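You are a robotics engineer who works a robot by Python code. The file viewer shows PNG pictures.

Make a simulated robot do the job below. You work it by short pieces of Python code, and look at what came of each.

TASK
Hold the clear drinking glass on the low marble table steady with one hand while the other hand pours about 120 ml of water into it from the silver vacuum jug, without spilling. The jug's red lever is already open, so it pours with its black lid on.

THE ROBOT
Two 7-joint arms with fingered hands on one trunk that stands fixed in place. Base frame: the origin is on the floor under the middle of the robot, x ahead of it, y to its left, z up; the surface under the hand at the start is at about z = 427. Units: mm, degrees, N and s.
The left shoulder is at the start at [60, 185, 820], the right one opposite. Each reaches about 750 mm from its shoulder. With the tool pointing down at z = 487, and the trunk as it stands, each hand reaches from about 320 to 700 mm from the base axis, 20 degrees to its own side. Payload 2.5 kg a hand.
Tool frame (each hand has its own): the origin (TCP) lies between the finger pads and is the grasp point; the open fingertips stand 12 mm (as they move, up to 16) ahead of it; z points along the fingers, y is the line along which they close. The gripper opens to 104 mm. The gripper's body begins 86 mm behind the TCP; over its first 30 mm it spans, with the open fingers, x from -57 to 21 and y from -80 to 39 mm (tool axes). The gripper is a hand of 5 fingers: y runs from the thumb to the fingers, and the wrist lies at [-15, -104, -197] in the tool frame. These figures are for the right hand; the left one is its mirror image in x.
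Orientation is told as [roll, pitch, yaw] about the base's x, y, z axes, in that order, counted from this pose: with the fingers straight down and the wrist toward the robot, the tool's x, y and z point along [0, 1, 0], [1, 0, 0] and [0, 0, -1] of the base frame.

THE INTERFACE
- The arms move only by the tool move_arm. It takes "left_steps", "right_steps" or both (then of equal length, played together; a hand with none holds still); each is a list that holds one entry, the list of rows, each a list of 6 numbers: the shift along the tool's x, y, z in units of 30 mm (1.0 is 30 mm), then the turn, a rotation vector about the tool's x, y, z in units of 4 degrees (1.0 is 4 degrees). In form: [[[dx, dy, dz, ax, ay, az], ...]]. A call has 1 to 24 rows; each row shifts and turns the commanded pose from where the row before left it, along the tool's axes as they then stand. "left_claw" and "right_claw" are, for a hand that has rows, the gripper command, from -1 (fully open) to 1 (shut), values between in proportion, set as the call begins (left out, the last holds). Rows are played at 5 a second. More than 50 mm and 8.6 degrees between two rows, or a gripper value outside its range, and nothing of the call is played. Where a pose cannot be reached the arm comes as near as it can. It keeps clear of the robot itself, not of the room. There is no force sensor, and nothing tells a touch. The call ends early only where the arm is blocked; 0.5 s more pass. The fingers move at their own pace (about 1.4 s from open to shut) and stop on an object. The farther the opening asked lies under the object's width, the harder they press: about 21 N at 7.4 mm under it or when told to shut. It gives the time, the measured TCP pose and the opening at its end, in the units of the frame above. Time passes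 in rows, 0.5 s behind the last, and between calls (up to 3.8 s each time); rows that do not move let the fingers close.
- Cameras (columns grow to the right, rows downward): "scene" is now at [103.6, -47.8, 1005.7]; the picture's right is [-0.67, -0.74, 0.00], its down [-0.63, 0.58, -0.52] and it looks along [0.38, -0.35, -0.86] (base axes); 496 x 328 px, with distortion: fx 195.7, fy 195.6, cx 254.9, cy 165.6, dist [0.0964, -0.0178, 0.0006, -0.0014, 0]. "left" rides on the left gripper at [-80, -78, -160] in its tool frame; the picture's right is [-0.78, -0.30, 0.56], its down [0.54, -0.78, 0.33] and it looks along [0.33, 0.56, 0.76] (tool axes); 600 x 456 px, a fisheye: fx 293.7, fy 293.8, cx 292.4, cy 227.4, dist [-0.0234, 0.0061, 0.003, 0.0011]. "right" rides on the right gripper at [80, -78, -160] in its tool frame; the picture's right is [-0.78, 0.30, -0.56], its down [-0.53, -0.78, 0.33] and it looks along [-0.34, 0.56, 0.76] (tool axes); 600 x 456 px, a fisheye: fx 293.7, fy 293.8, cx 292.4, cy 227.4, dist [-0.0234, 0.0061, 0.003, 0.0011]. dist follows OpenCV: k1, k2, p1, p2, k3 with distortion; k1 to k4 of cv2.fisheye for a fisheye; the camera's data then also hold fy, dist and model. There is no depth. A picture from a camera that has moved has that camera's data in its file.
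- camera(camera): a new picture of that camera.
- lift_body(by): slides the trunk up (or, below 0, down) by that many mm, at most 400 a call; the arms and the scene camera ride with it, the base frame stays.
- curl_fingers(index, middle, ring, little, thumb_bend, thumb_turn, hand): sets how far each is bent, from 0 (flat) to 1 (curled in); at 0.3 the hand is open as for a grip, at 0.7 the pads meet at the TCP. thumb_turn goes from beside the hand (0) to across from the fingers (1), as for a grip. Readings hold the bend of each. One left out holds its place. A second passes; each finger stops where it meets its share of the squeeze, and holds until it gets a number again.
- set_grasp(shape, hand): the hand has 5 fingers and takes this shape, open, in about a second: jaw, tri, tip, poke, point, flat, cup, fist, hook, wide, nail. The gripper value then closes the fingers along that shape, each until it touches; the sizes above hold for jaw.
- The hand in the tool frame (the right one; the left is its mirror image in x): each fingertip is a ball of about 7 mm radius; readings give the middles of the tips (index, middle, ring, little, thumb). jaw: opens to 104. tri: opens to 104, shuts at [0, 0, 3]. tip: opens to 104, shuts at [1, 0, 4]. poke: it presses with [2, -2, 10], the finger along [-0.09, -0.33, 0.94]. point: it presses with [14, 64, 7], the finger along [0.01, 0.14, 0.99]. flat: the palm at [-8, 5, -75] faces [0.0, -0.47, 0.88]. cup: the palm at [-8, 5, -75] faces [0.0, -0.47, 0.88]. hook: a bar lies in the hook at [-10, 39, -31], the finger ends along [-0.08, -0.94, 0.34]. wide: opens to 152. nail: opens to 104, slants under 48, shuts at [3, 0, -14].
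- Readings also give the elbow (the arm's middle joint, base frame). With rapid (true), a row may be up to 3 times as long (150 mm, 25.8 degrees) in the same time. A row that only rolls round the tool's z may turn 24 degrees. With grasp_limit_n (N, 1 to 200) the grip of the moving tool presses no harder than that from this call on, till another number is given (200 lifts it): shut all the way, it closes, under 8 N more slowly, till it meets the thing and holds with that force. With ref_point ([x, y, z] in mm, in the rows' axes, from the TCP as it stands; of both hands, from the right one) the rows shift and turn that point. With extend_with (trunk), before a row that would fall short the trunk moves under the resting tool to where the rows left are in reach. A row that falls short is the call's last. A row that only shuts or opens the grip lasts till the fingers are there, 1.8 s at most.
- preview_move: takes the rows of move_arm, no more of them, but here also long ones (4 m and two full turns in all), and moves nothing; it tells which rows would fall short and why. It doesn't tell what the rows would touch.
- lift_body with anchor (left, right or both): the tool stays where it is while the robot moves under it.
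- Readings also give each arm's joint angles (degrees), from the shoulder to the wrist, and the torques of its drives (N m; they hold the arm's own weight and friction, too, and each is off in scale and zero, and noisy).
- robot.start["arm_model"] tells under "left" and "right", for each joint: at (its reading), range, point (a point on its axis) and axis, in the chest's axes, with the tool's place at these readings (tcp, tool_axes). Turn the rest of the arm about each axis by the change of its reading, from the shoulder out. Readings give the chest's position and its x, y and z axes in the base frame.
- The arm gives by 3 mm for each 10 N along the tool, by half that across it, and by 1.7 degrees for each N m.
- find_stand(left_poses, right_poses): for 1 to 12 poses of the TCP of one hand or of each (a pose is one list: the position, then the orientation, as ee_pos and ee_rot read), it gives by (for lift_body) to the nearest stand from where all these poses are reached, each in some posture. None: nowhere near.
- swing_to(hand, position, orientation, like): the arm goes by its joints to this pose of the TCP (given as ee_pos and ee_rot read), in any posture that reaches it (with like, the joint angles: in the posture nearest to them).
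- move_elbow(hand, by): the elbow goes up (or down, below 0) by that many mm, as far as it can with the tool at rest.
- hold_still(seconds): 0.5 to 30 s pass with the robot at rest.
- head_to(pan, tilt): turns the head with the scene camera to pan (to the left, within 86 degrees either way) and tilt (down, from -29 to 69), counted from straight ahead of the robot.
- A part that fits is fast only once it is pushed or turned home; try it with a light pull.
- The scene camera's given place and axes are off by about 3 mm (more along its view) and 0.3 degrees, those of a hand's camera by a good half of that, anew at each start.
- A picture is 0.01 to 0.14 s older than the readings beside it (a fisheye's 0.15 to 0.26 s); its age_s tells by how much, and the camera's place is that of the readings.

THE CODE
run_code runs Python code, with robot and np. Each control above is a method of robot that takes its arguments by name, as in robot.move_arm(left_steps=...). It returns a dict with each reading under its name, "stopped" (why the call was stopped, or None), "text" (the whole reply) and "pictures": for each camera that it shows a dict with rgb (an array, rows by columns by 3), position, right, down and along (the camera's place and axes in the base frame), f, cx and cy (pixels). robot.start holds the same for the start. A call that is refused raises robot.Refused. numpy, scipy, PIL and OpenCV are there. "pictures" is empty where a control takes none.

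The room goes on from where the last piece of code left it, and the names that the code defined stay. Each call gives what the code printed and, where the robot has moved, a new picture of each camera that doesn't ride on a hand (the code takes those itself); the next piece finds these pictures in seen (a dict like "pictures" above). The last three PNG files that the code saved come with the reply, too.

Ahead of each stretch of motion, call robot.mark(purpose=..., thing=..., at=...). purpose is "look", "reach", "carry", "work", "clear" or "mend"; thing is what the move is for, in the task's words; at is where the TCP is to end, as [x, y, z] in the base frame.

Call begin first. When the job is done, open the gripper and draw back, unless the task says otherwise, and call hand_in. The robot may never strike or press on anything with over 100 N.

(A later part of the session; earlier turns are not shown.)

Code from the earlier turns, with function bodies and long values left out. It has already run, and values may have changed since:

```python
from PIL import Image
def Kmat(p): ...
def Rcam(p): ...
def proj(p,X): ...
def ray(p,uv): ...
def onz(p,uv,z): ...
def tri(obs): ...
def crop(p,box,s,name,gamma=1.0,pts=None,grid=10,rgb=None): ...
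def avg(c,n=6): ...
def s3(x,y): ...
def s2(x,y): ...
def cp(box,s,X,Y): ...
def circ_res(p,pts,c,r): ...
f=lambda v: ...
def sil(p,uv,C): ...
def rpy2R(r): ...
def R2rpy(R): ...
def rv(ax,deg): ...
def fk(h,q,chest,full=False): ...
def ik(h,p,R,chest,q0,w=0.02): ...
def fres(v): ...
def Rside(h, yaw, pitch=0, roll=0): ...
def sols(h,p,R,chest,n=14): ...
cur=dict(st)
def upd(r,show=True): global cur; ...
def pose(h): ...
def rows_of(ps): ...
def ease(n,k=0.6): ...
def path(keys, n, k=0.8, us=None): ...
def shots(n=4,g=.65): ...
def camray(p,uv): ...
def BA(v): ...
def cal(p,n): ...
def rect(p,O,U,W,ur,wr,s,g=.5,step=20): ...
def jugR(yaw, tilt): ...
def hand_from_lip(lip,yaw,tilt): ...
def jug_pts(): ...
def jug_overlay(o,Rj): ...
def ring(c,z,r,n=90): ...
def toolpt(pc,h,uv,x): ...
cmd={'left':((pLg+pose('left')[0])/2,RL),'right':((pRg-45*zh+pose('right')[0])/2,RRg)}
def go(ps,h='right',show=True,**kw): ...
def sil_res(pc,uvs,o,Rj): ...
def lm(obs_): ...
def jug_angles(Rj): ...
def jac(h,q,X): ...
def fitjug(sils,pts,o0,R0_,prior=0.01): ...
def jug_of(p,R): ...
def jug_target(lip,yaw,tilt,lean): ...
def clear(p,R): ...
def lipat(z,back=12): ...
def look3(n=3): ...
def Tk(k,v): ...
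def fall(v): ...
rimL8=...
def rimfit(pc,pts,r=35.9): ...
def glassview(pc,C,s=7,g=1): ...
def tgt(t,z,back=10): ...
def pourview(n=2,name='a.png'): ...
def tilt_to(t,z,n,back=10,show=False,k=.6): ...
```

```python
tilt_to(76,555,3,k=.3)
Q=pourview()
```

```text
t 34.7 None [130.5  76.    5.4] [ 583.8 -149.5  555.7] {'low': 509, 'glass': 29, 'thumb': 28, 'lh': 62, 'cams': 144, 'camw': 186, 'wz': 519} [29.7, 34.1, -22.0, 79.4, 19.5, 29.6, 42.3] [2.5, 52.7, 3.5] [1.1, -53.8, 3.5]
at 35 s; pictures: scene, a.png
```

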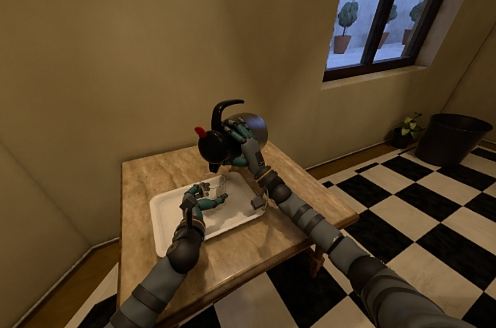

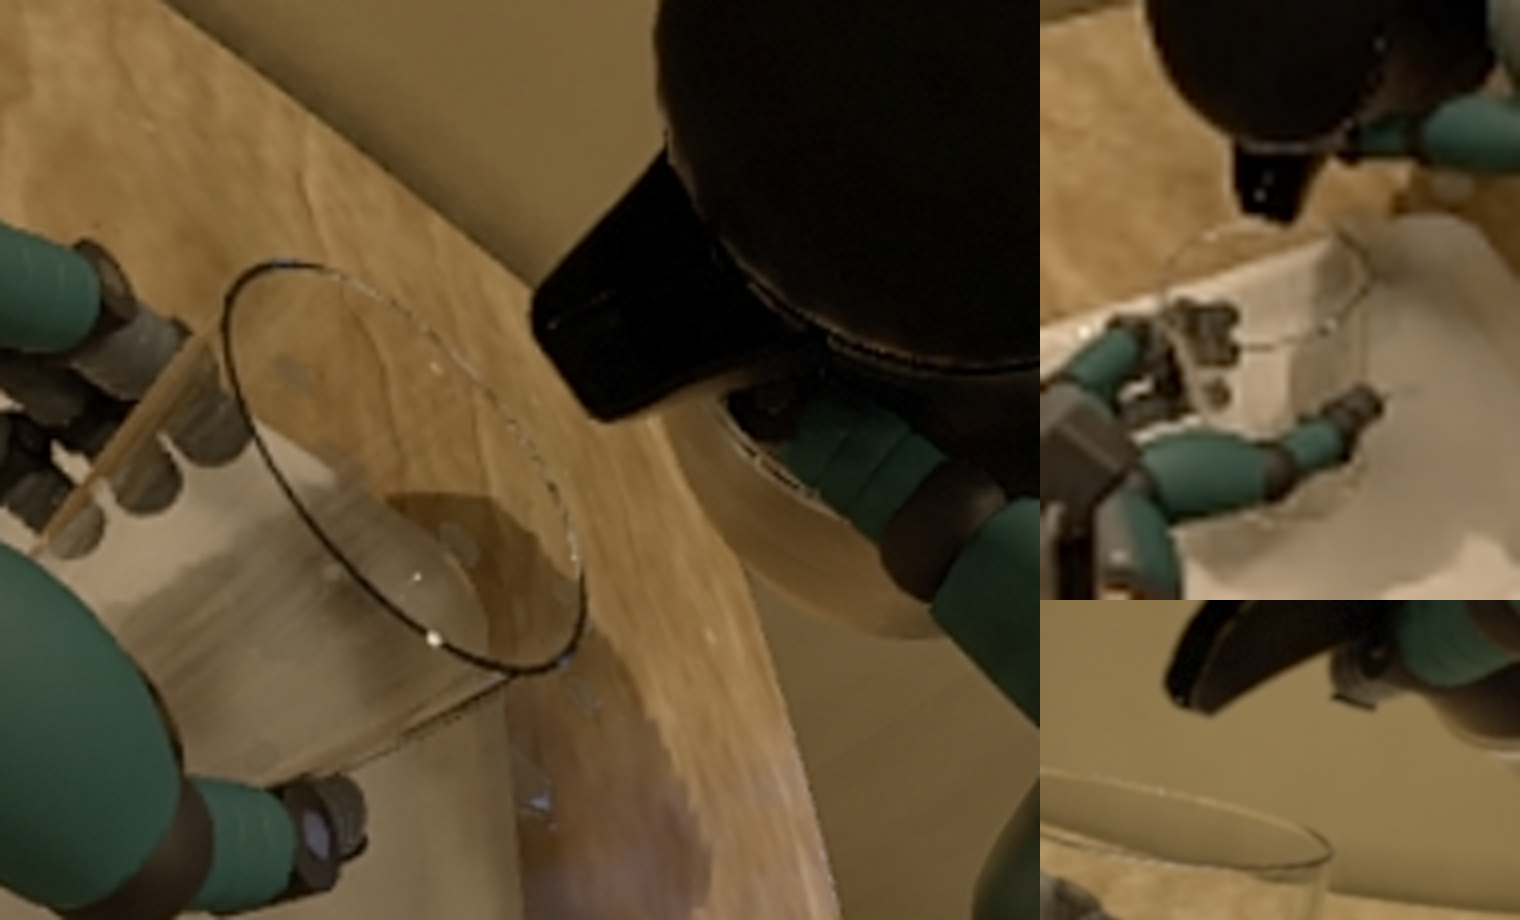

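```python
tilt_to(79,555,3,k=.3)
Q=pourview()
```

```text
t 35.6 None [131.1  79.2   6.2] [ 585.  -149.3  555.8] {'low': 521, 'glass': 29, 'thumb': 30, 'lh': 62, 'cams': 144, 'camw': 185, 'wz': 520} [30.5, 34.5, -22.8, 78.8, 18.0, 31.4, 41.4] [2.5, 52.7, 3.5] [2.0, -55.0, 3.2]
at 36 s; pictures: scene, a.png
```

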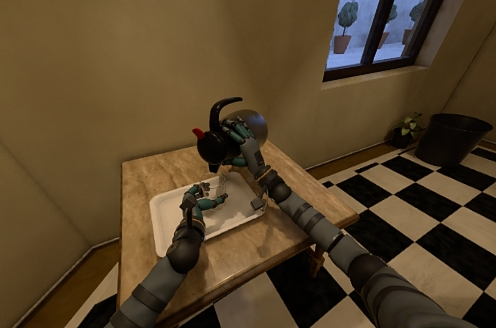

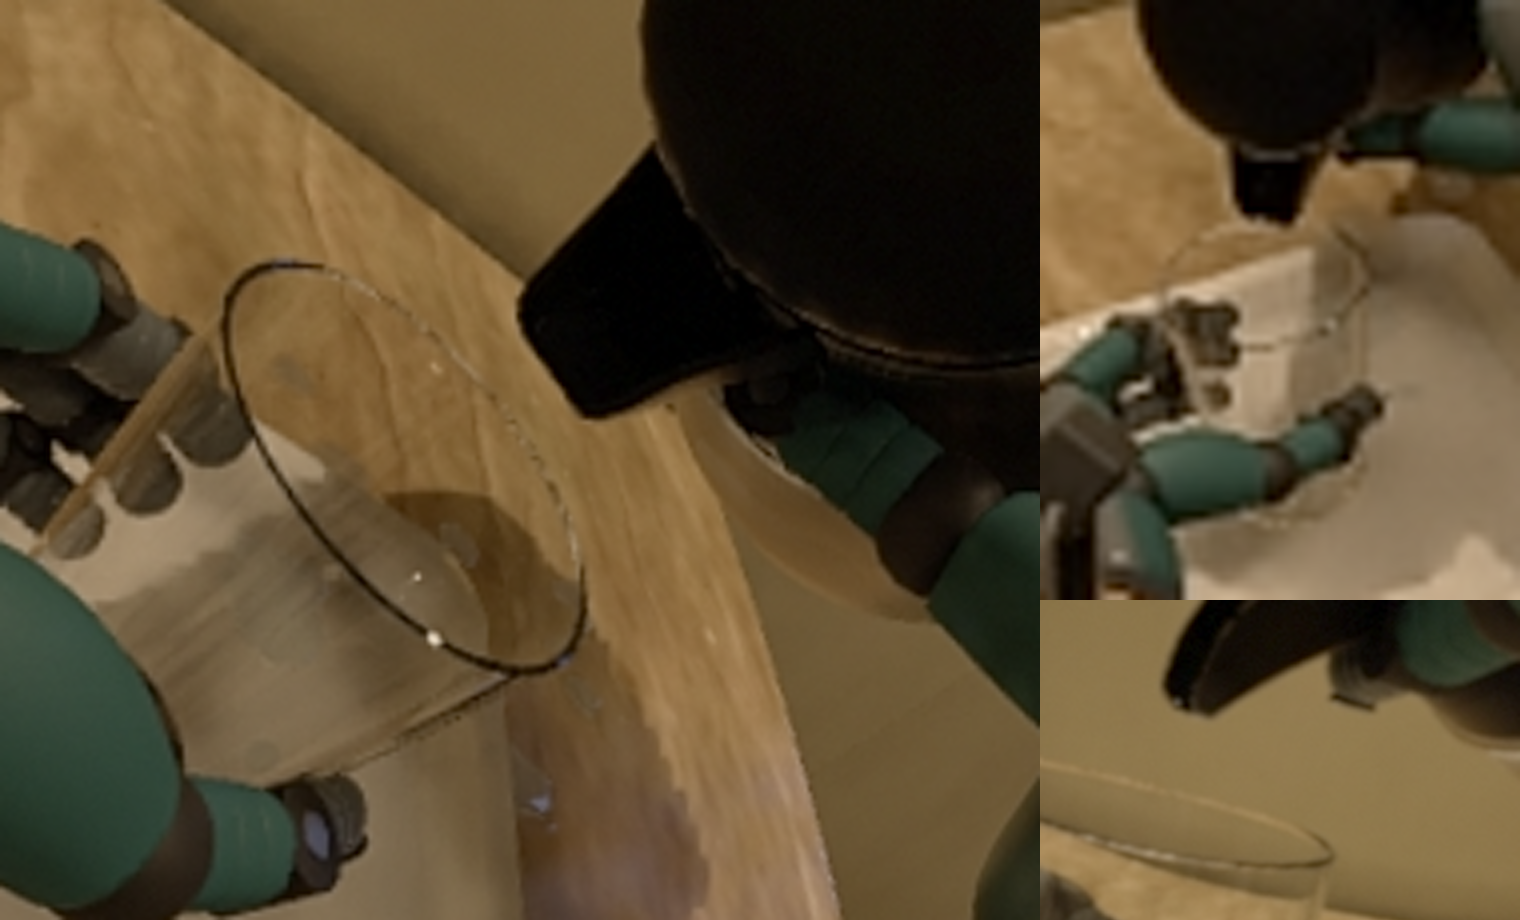

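```python
print(cur['right_fingertips'],cur['right_bend'],cur['right_joint torques'])
P10=look3()
```

```text
[[2.5, 52.7, 3.5], [-11.0, 56.0, 2.6], [-27.7, 60.9, -0.2], [-44.0, 72.8, -32.1], [2.0, -55.0, 3.2]] [0.34, 0.33, 0.29, 0.08, 0.32, 0.96] [11.85, 3.66, 8.76, 8.19, -0.06, 4.84, -0.86]
at 36 s; pictures: a.png, b.png, c.png
```

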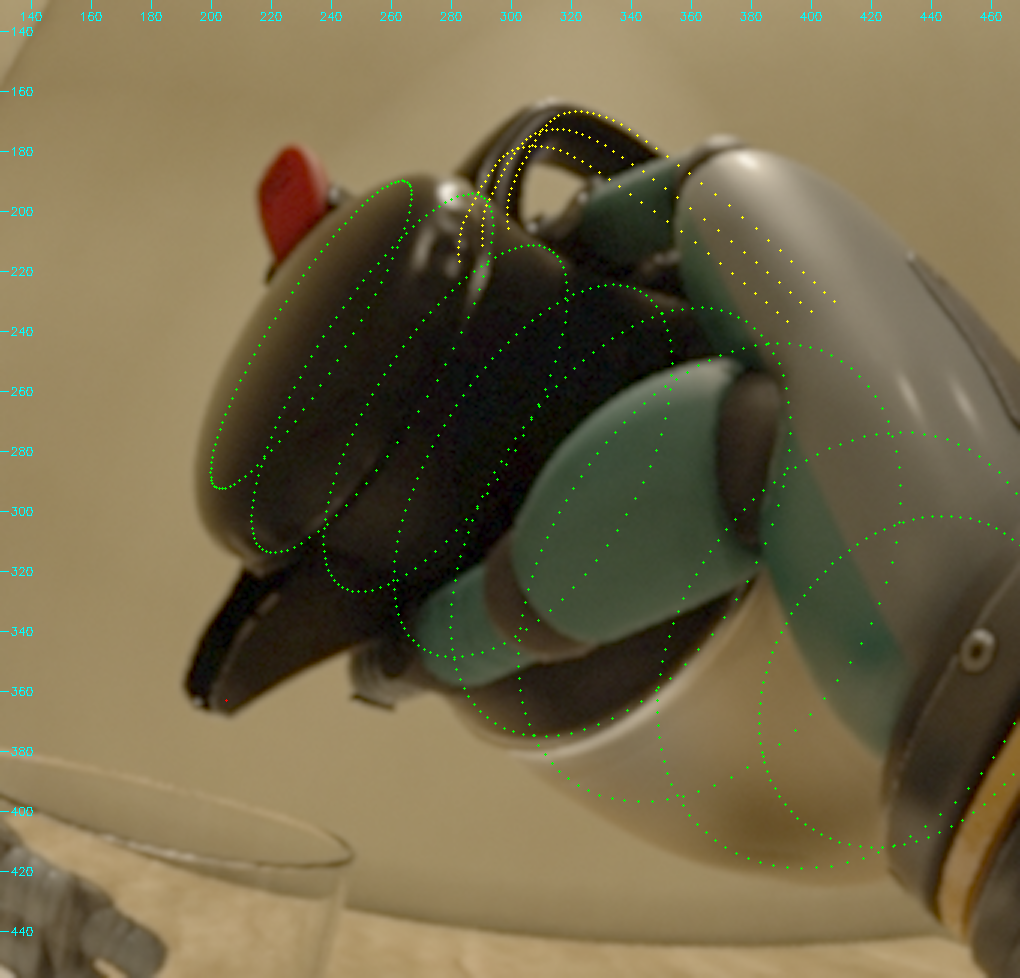

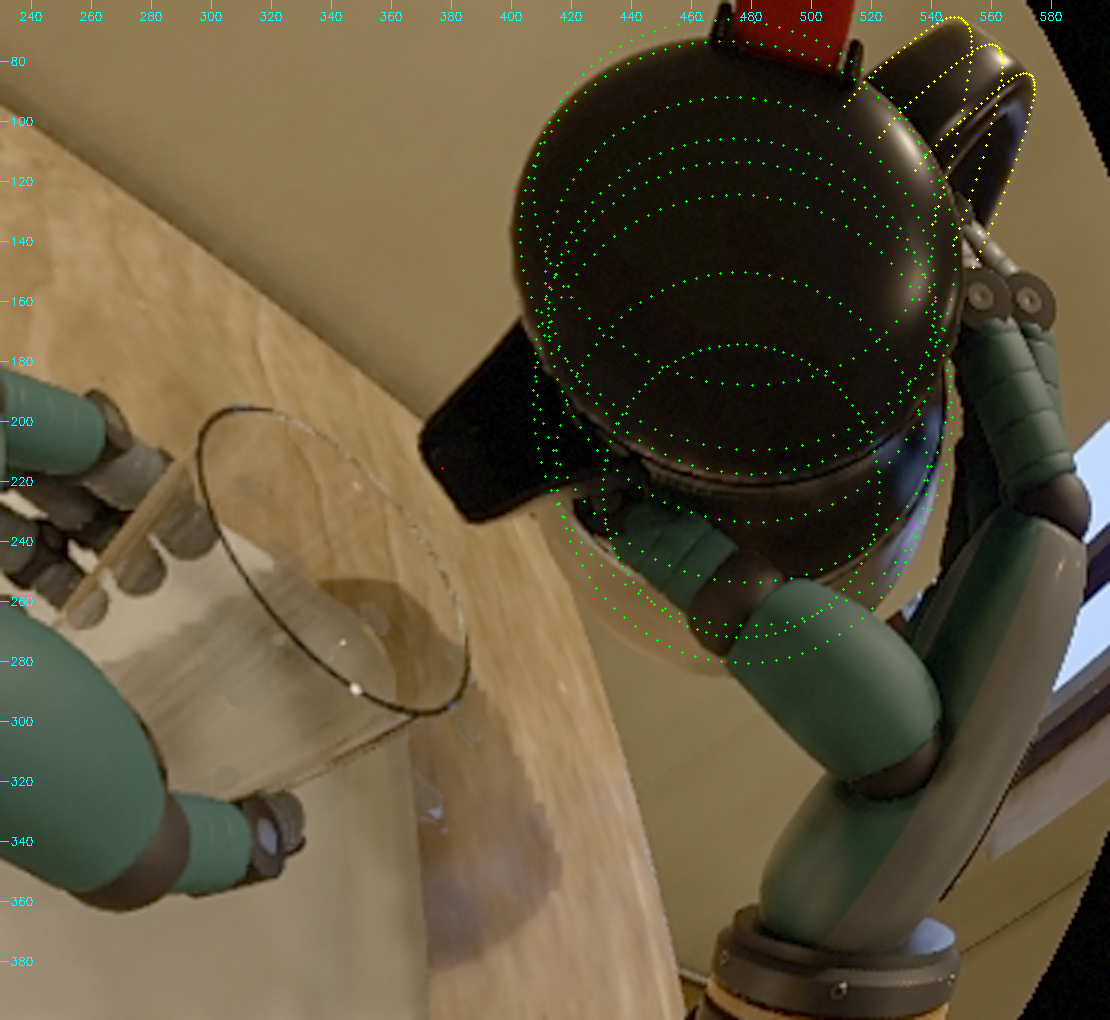

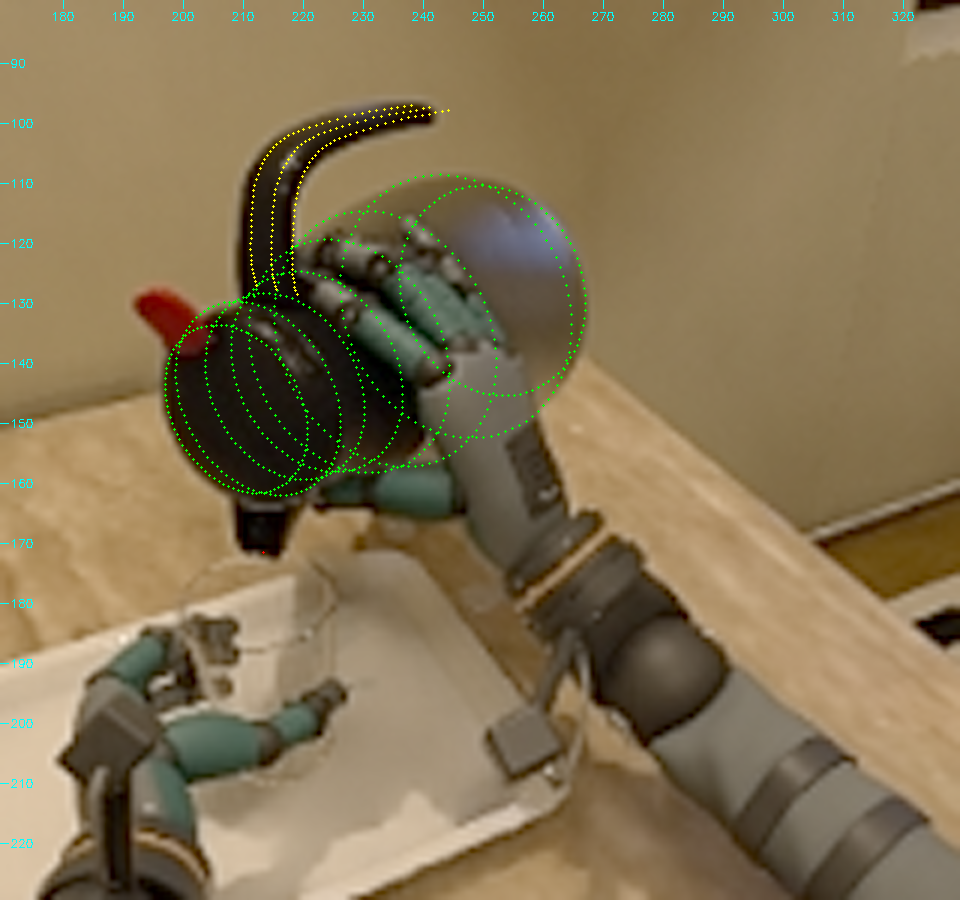

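```python
print('lip',tri([(P10['left'],cp((230,60),3,444,487)),(P10['right'],cp((130,130),3,208,710)),(P10['scene'],cp((170,80),6,258,552))]),'rim',rimfit(P10['left'],rimL8))
tilt_to(82,555,3,back=11,k=.3)
Q=pourview()
```

```text
lip (array([ 582.7, -147.9,  555.1]), [2.9, 2.2, 3.4]) rim (array([ 576.7, -143.6,  532.7]), np.float64(0.82))
t 37.2 None [129.5  82.    4.6] [ 584.3 -151.   555.4] {'low': 530, 'glass': 29, 'thumb': 31, 'lh': 63, 'cams': 147, 'camw': 185, 'wz': 520} [30.9, 34.9, -23.3, 78.2, 16.9, 33.4, 40.7] [3.9, 52.9, 4.1] [1.7, -55.3, 3.0]
at 38 s; pictures: scene, a.png
```

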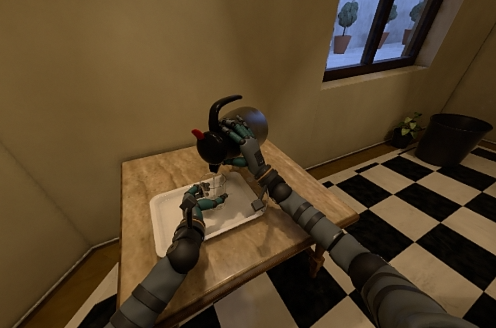

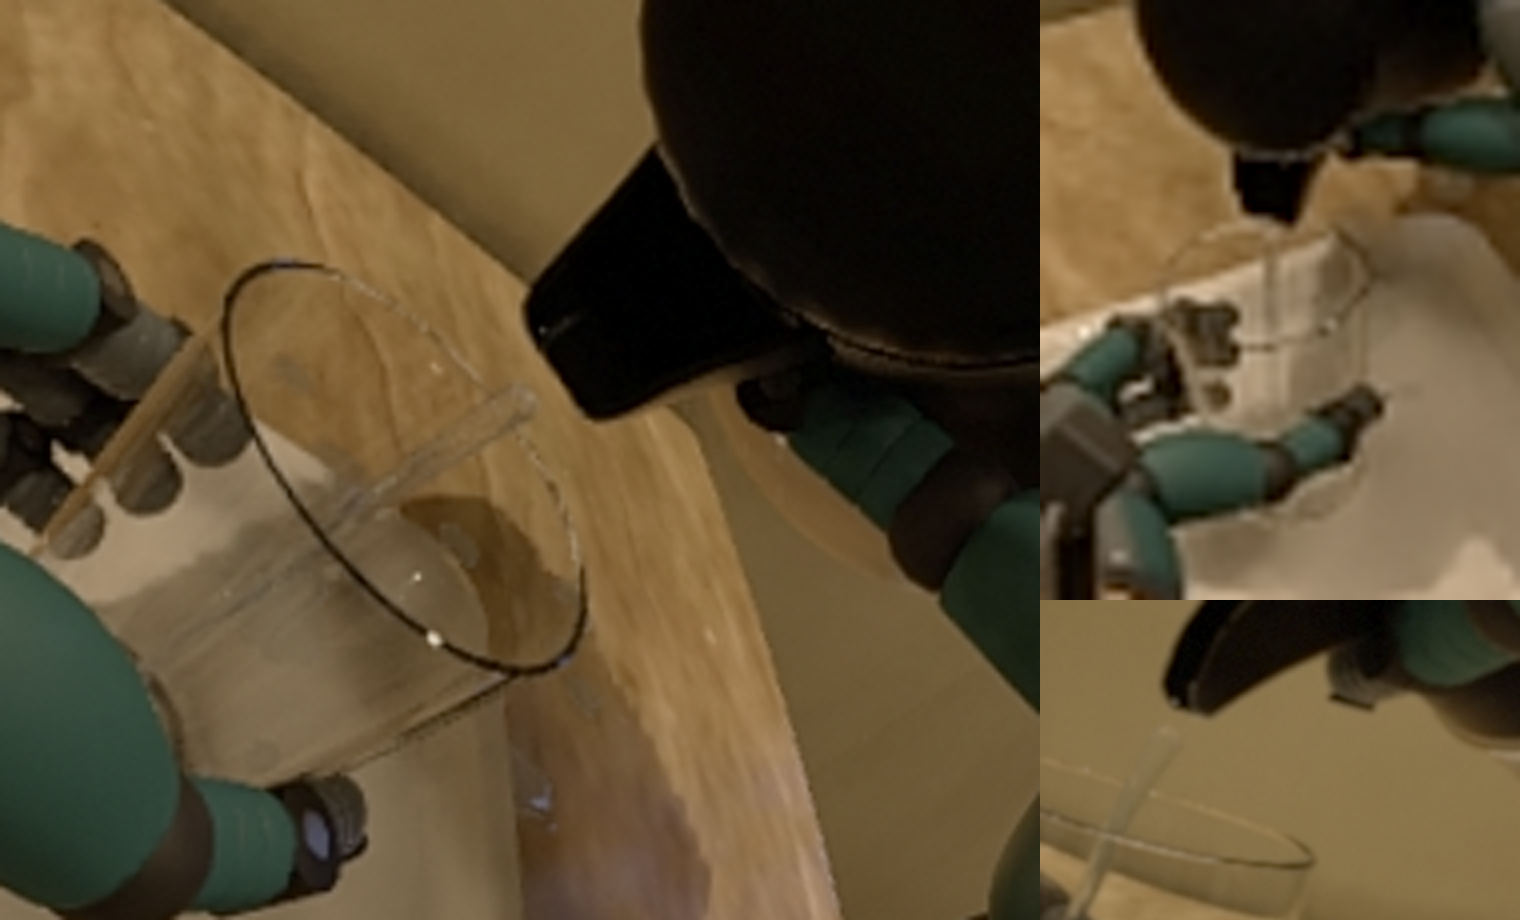

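```python
RIM=np.array([576.7,-143.6,532.7])
def lev(V_):
    r=(24.7**3+V_*1000*3*.109/np.pi)**(1/3);return (r-24.7)/.109-94.5,r
def marks(C,vs=(30,60,90,120,150)):
    cols={30:(255,255,0),60:(0,255,0),90:(0,255,255),120:(255,0,0),150:(255,0,255)}
    return [(ring(C,C[2]+lev(v_)[0],lev(v_)[1],50),cols.get(v_,(255,255,255))) for v_ in vs]
def levelview(n=1):
    Lq=cal(avg('left',n),'left');Sq=cal(avg('scene',n),'scene')
    def st_(a): return np.clip((a.astype(float)-50)*1.9,0,255).astype(np.uint8)
    a=st_(crop(Lq,(240,185,400,345),5,None,1,grid=0));b=crop(Lq,(240,185,400,345),5,None,1,pts=marks(RIM),grid=20)
    Image.fromarray(np.hstack([a,b])).save('a.png')
    a=st_(crop(Sq,(190,160,240,220),12,None,1,grid=0));b=crop(Sq,(190,160,240,220),12,None,1,pts=marks(np.array([574.8,-141.3,537])))
    Image.fromarray(np.hstack([a,b])).save('b.png')
    return Lq,Sq
Lq,Sq=levelview()
```

```text
at 40 s; pictures: a.png, b.png
```

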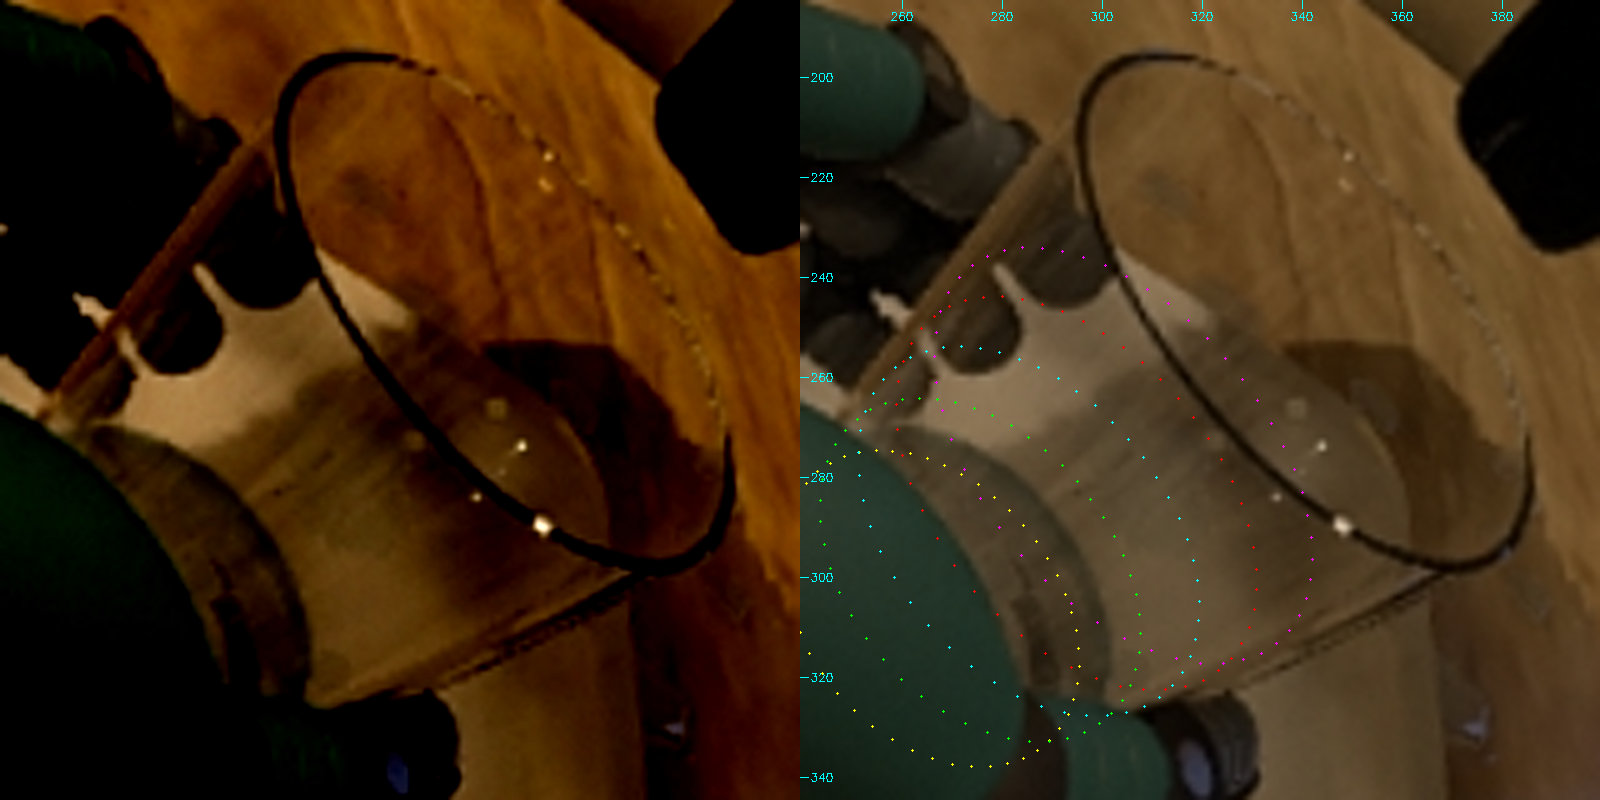

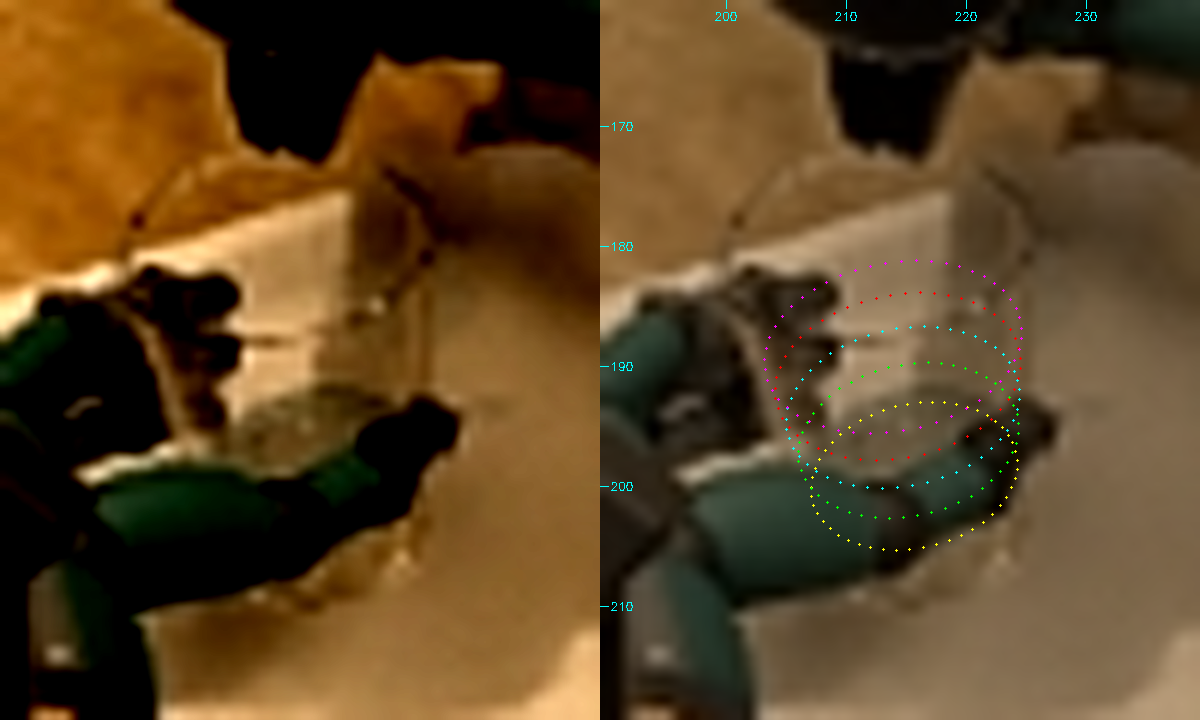

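```python
Lbase=Lq
tilt_to(83.2,555,4,back=11,k=.2)
Q=pourview(1,'c.png')
```

```text
t 41.2 None [130.3  83.    5.4] [ 584.6 -150.2  555. ] {'low': 533, 'glass': 29, 'thumb': 31, 'lh': 62, 'cams': 146, 'camw': 184, 'wz': 520} [31.1, 35.0, -23.5, 78.0, 16.4, 33.8, 40.3] [4.1, 52.6, 4.0] [1.7, -55.3, 3.0]
at 42 s; pictures: scene, c.png
```

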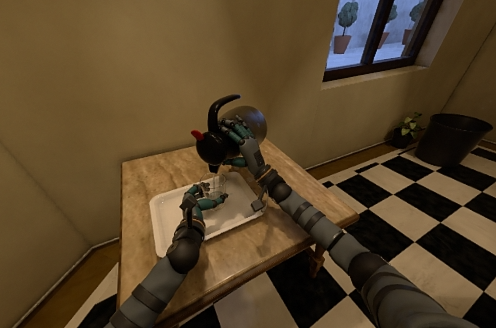

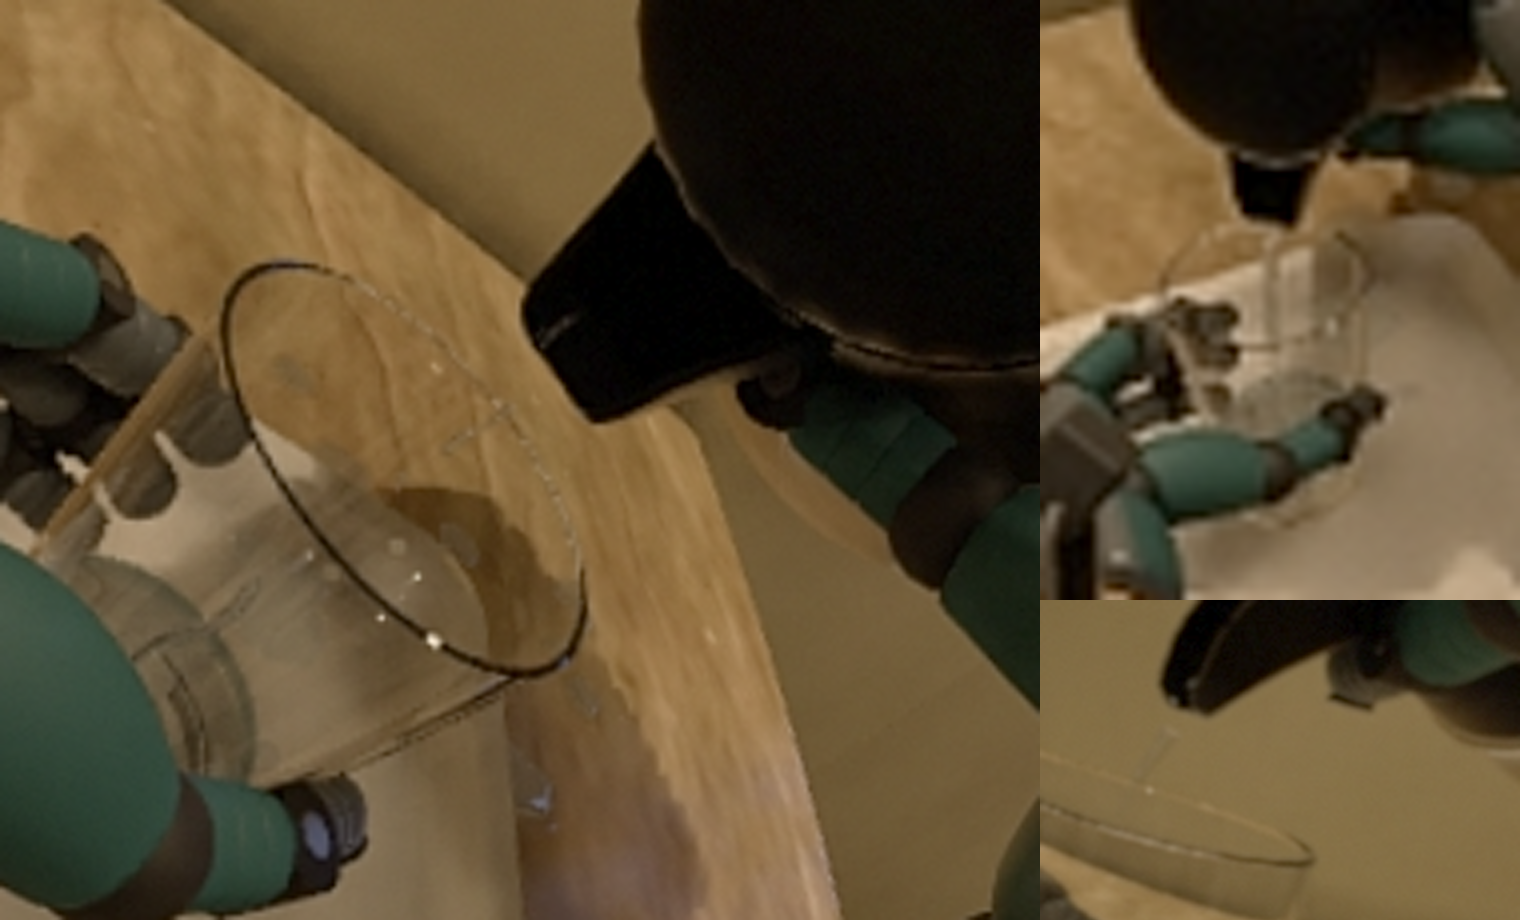

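```python
Lq,Sq=levelview()
```

```text
at 44 s; pictures: a.png, b.png
```

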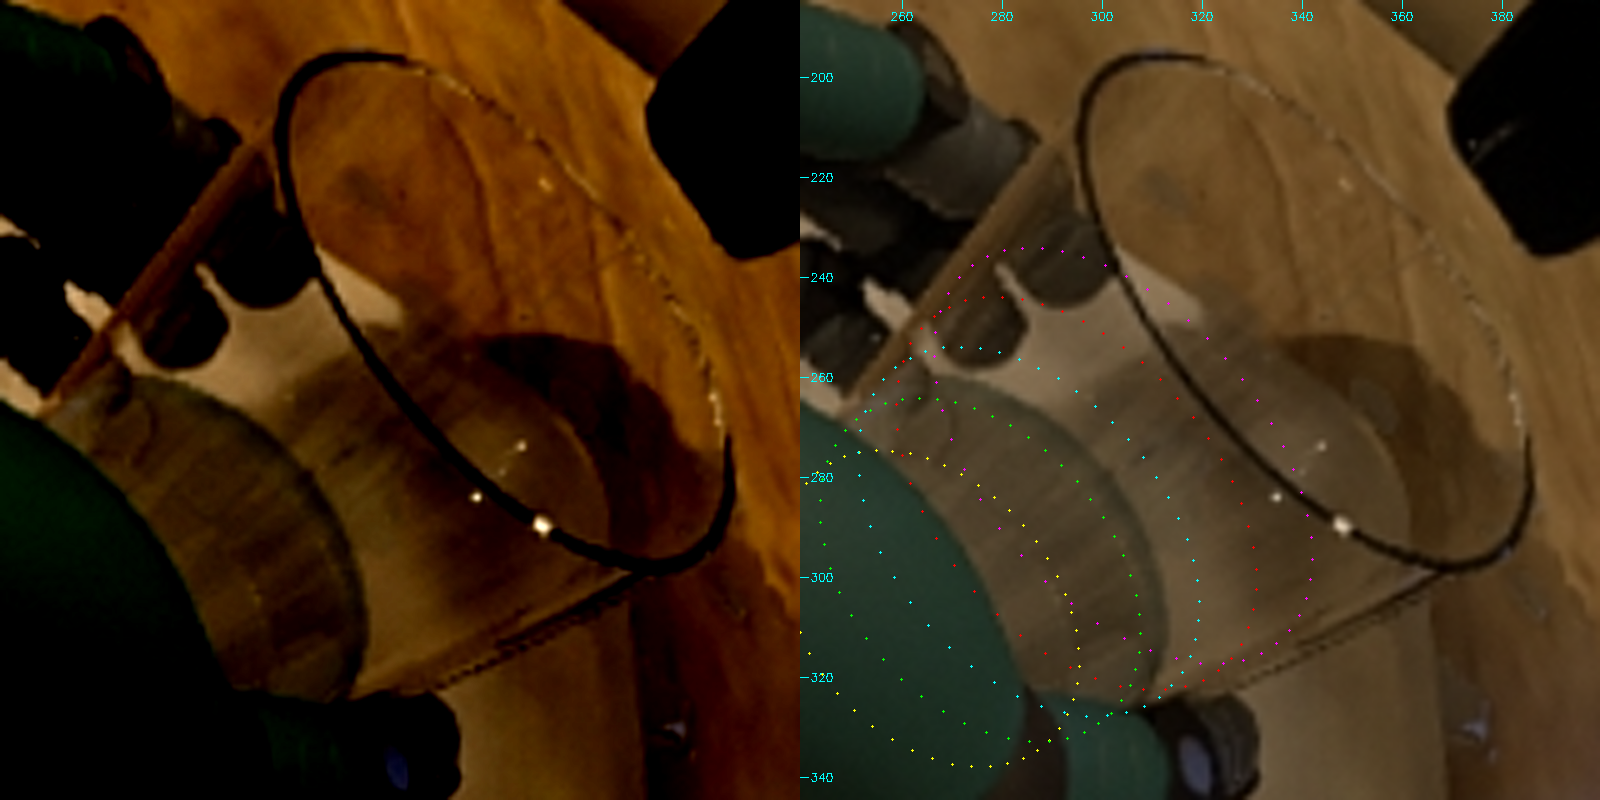

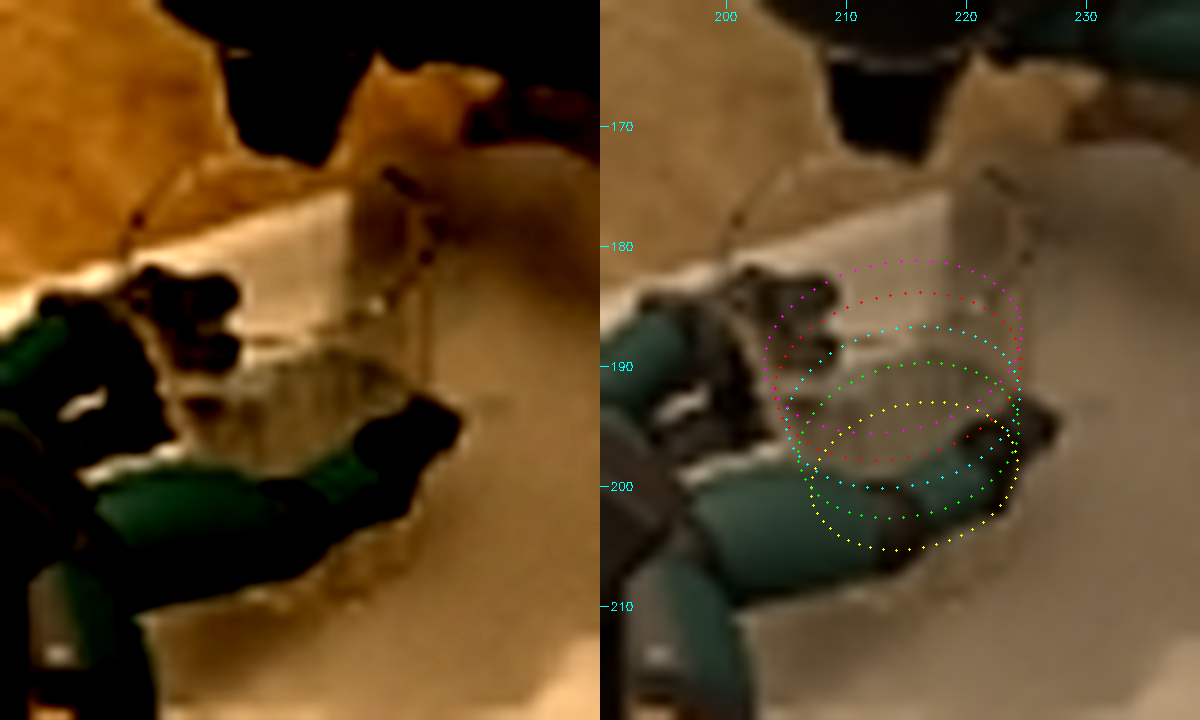

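```python
tilt_to(84.9,555,5,back=11,k=.2)
Q=pourview(1,'c.png')
```

```text
t 45.9 None [133.3  84.7   8.1] [ 585.  -149.8  553.7] {'low': 538, 'glass': 28, 'thumb': 31, 'lh': 60, 'cams': 148, 'camw': 184, 'wz': 521} [31.5, 35.6, -24.2, 77.9, 15.6, 34.8, 40.2] [3.1, 50.6, 3.8] [1.2, -55.1, 3.0]
at 46 s; pictures: scene, c.png
```

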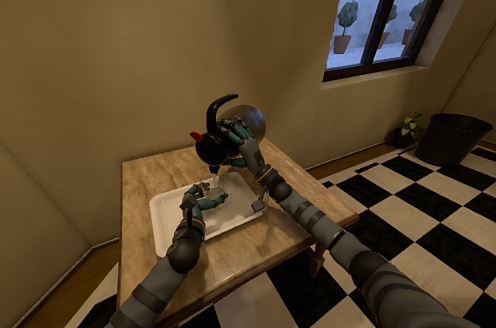

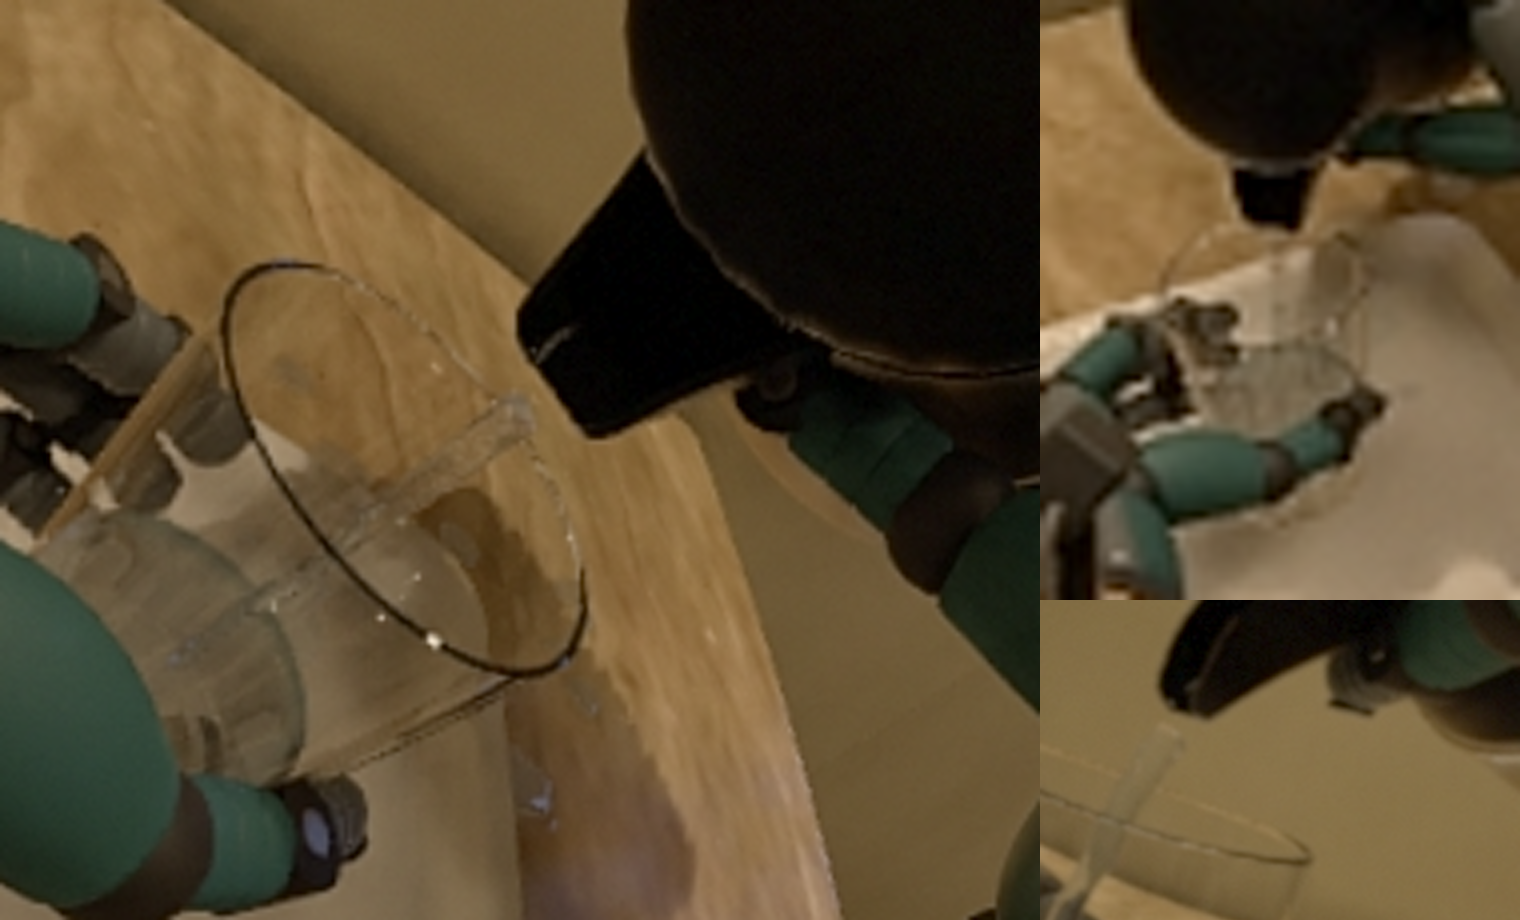

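```python
Lq,Sq=levelview()
```

```text
at 49 s; pictures: a.png, b.png
```

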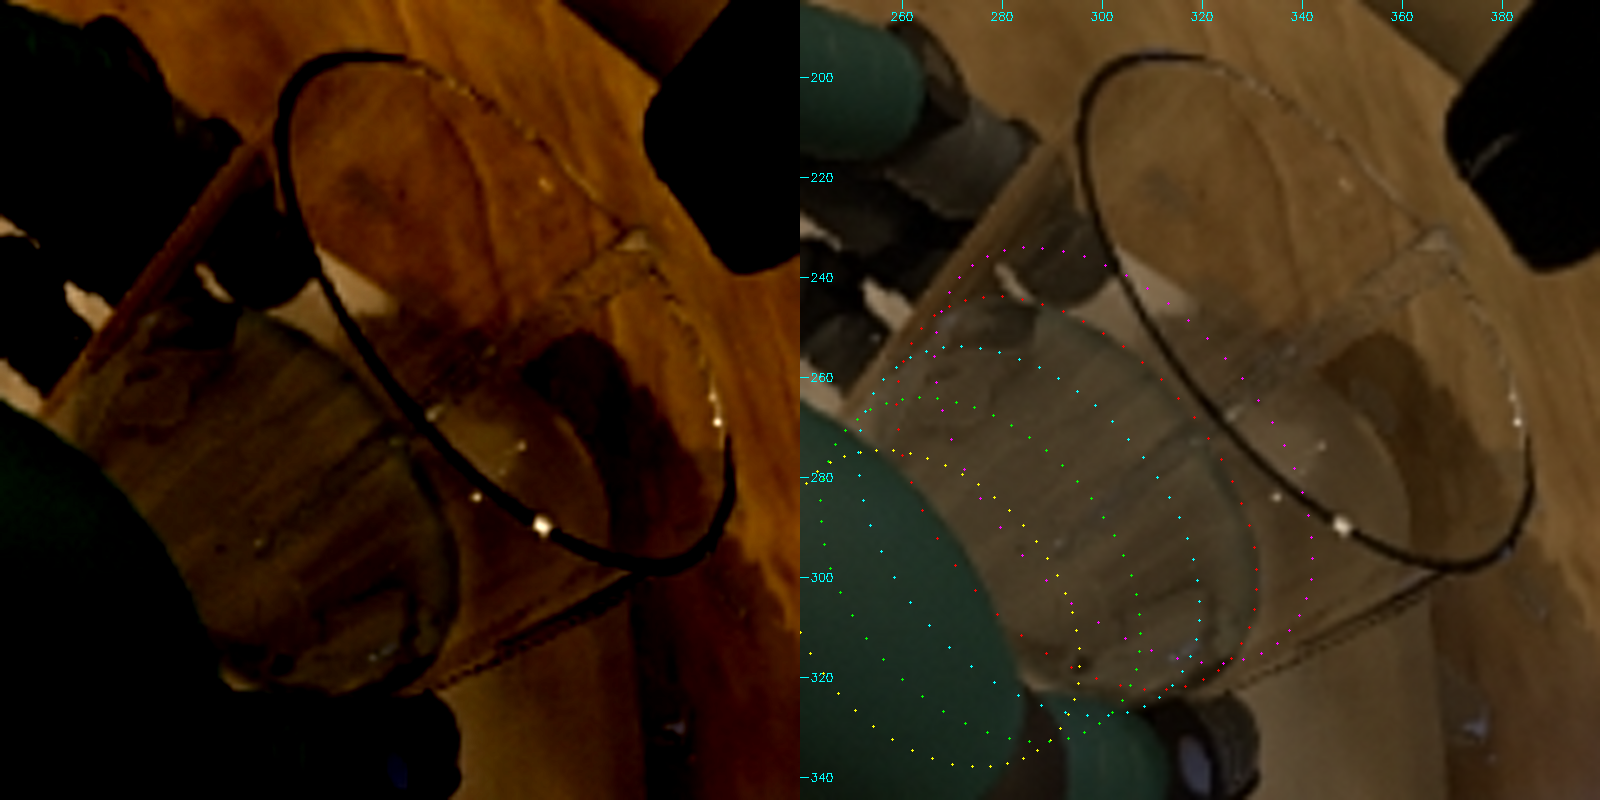

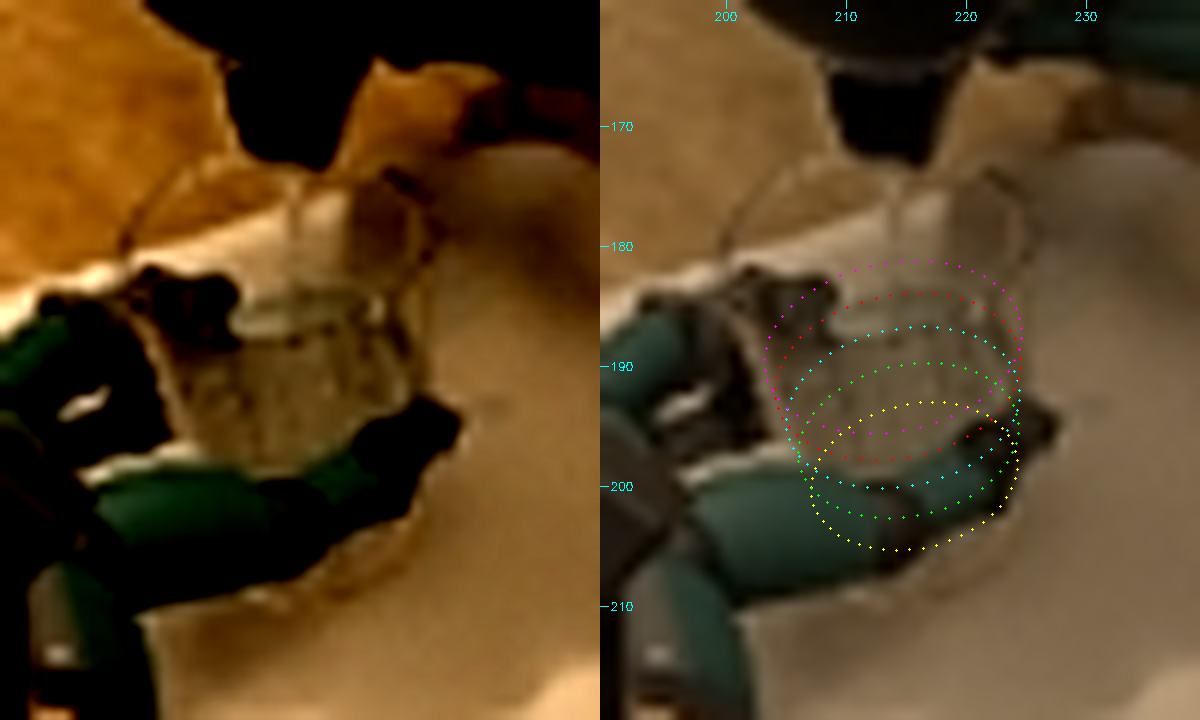

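```python
r=go(path([cmd['right'],tgt(72,558,11)],5,0.0),show=False);print(r['t'])
Lq,Sq=levelview()
```

```text
51.2
at 51 s; pictures: scene, a.png, b.png
```

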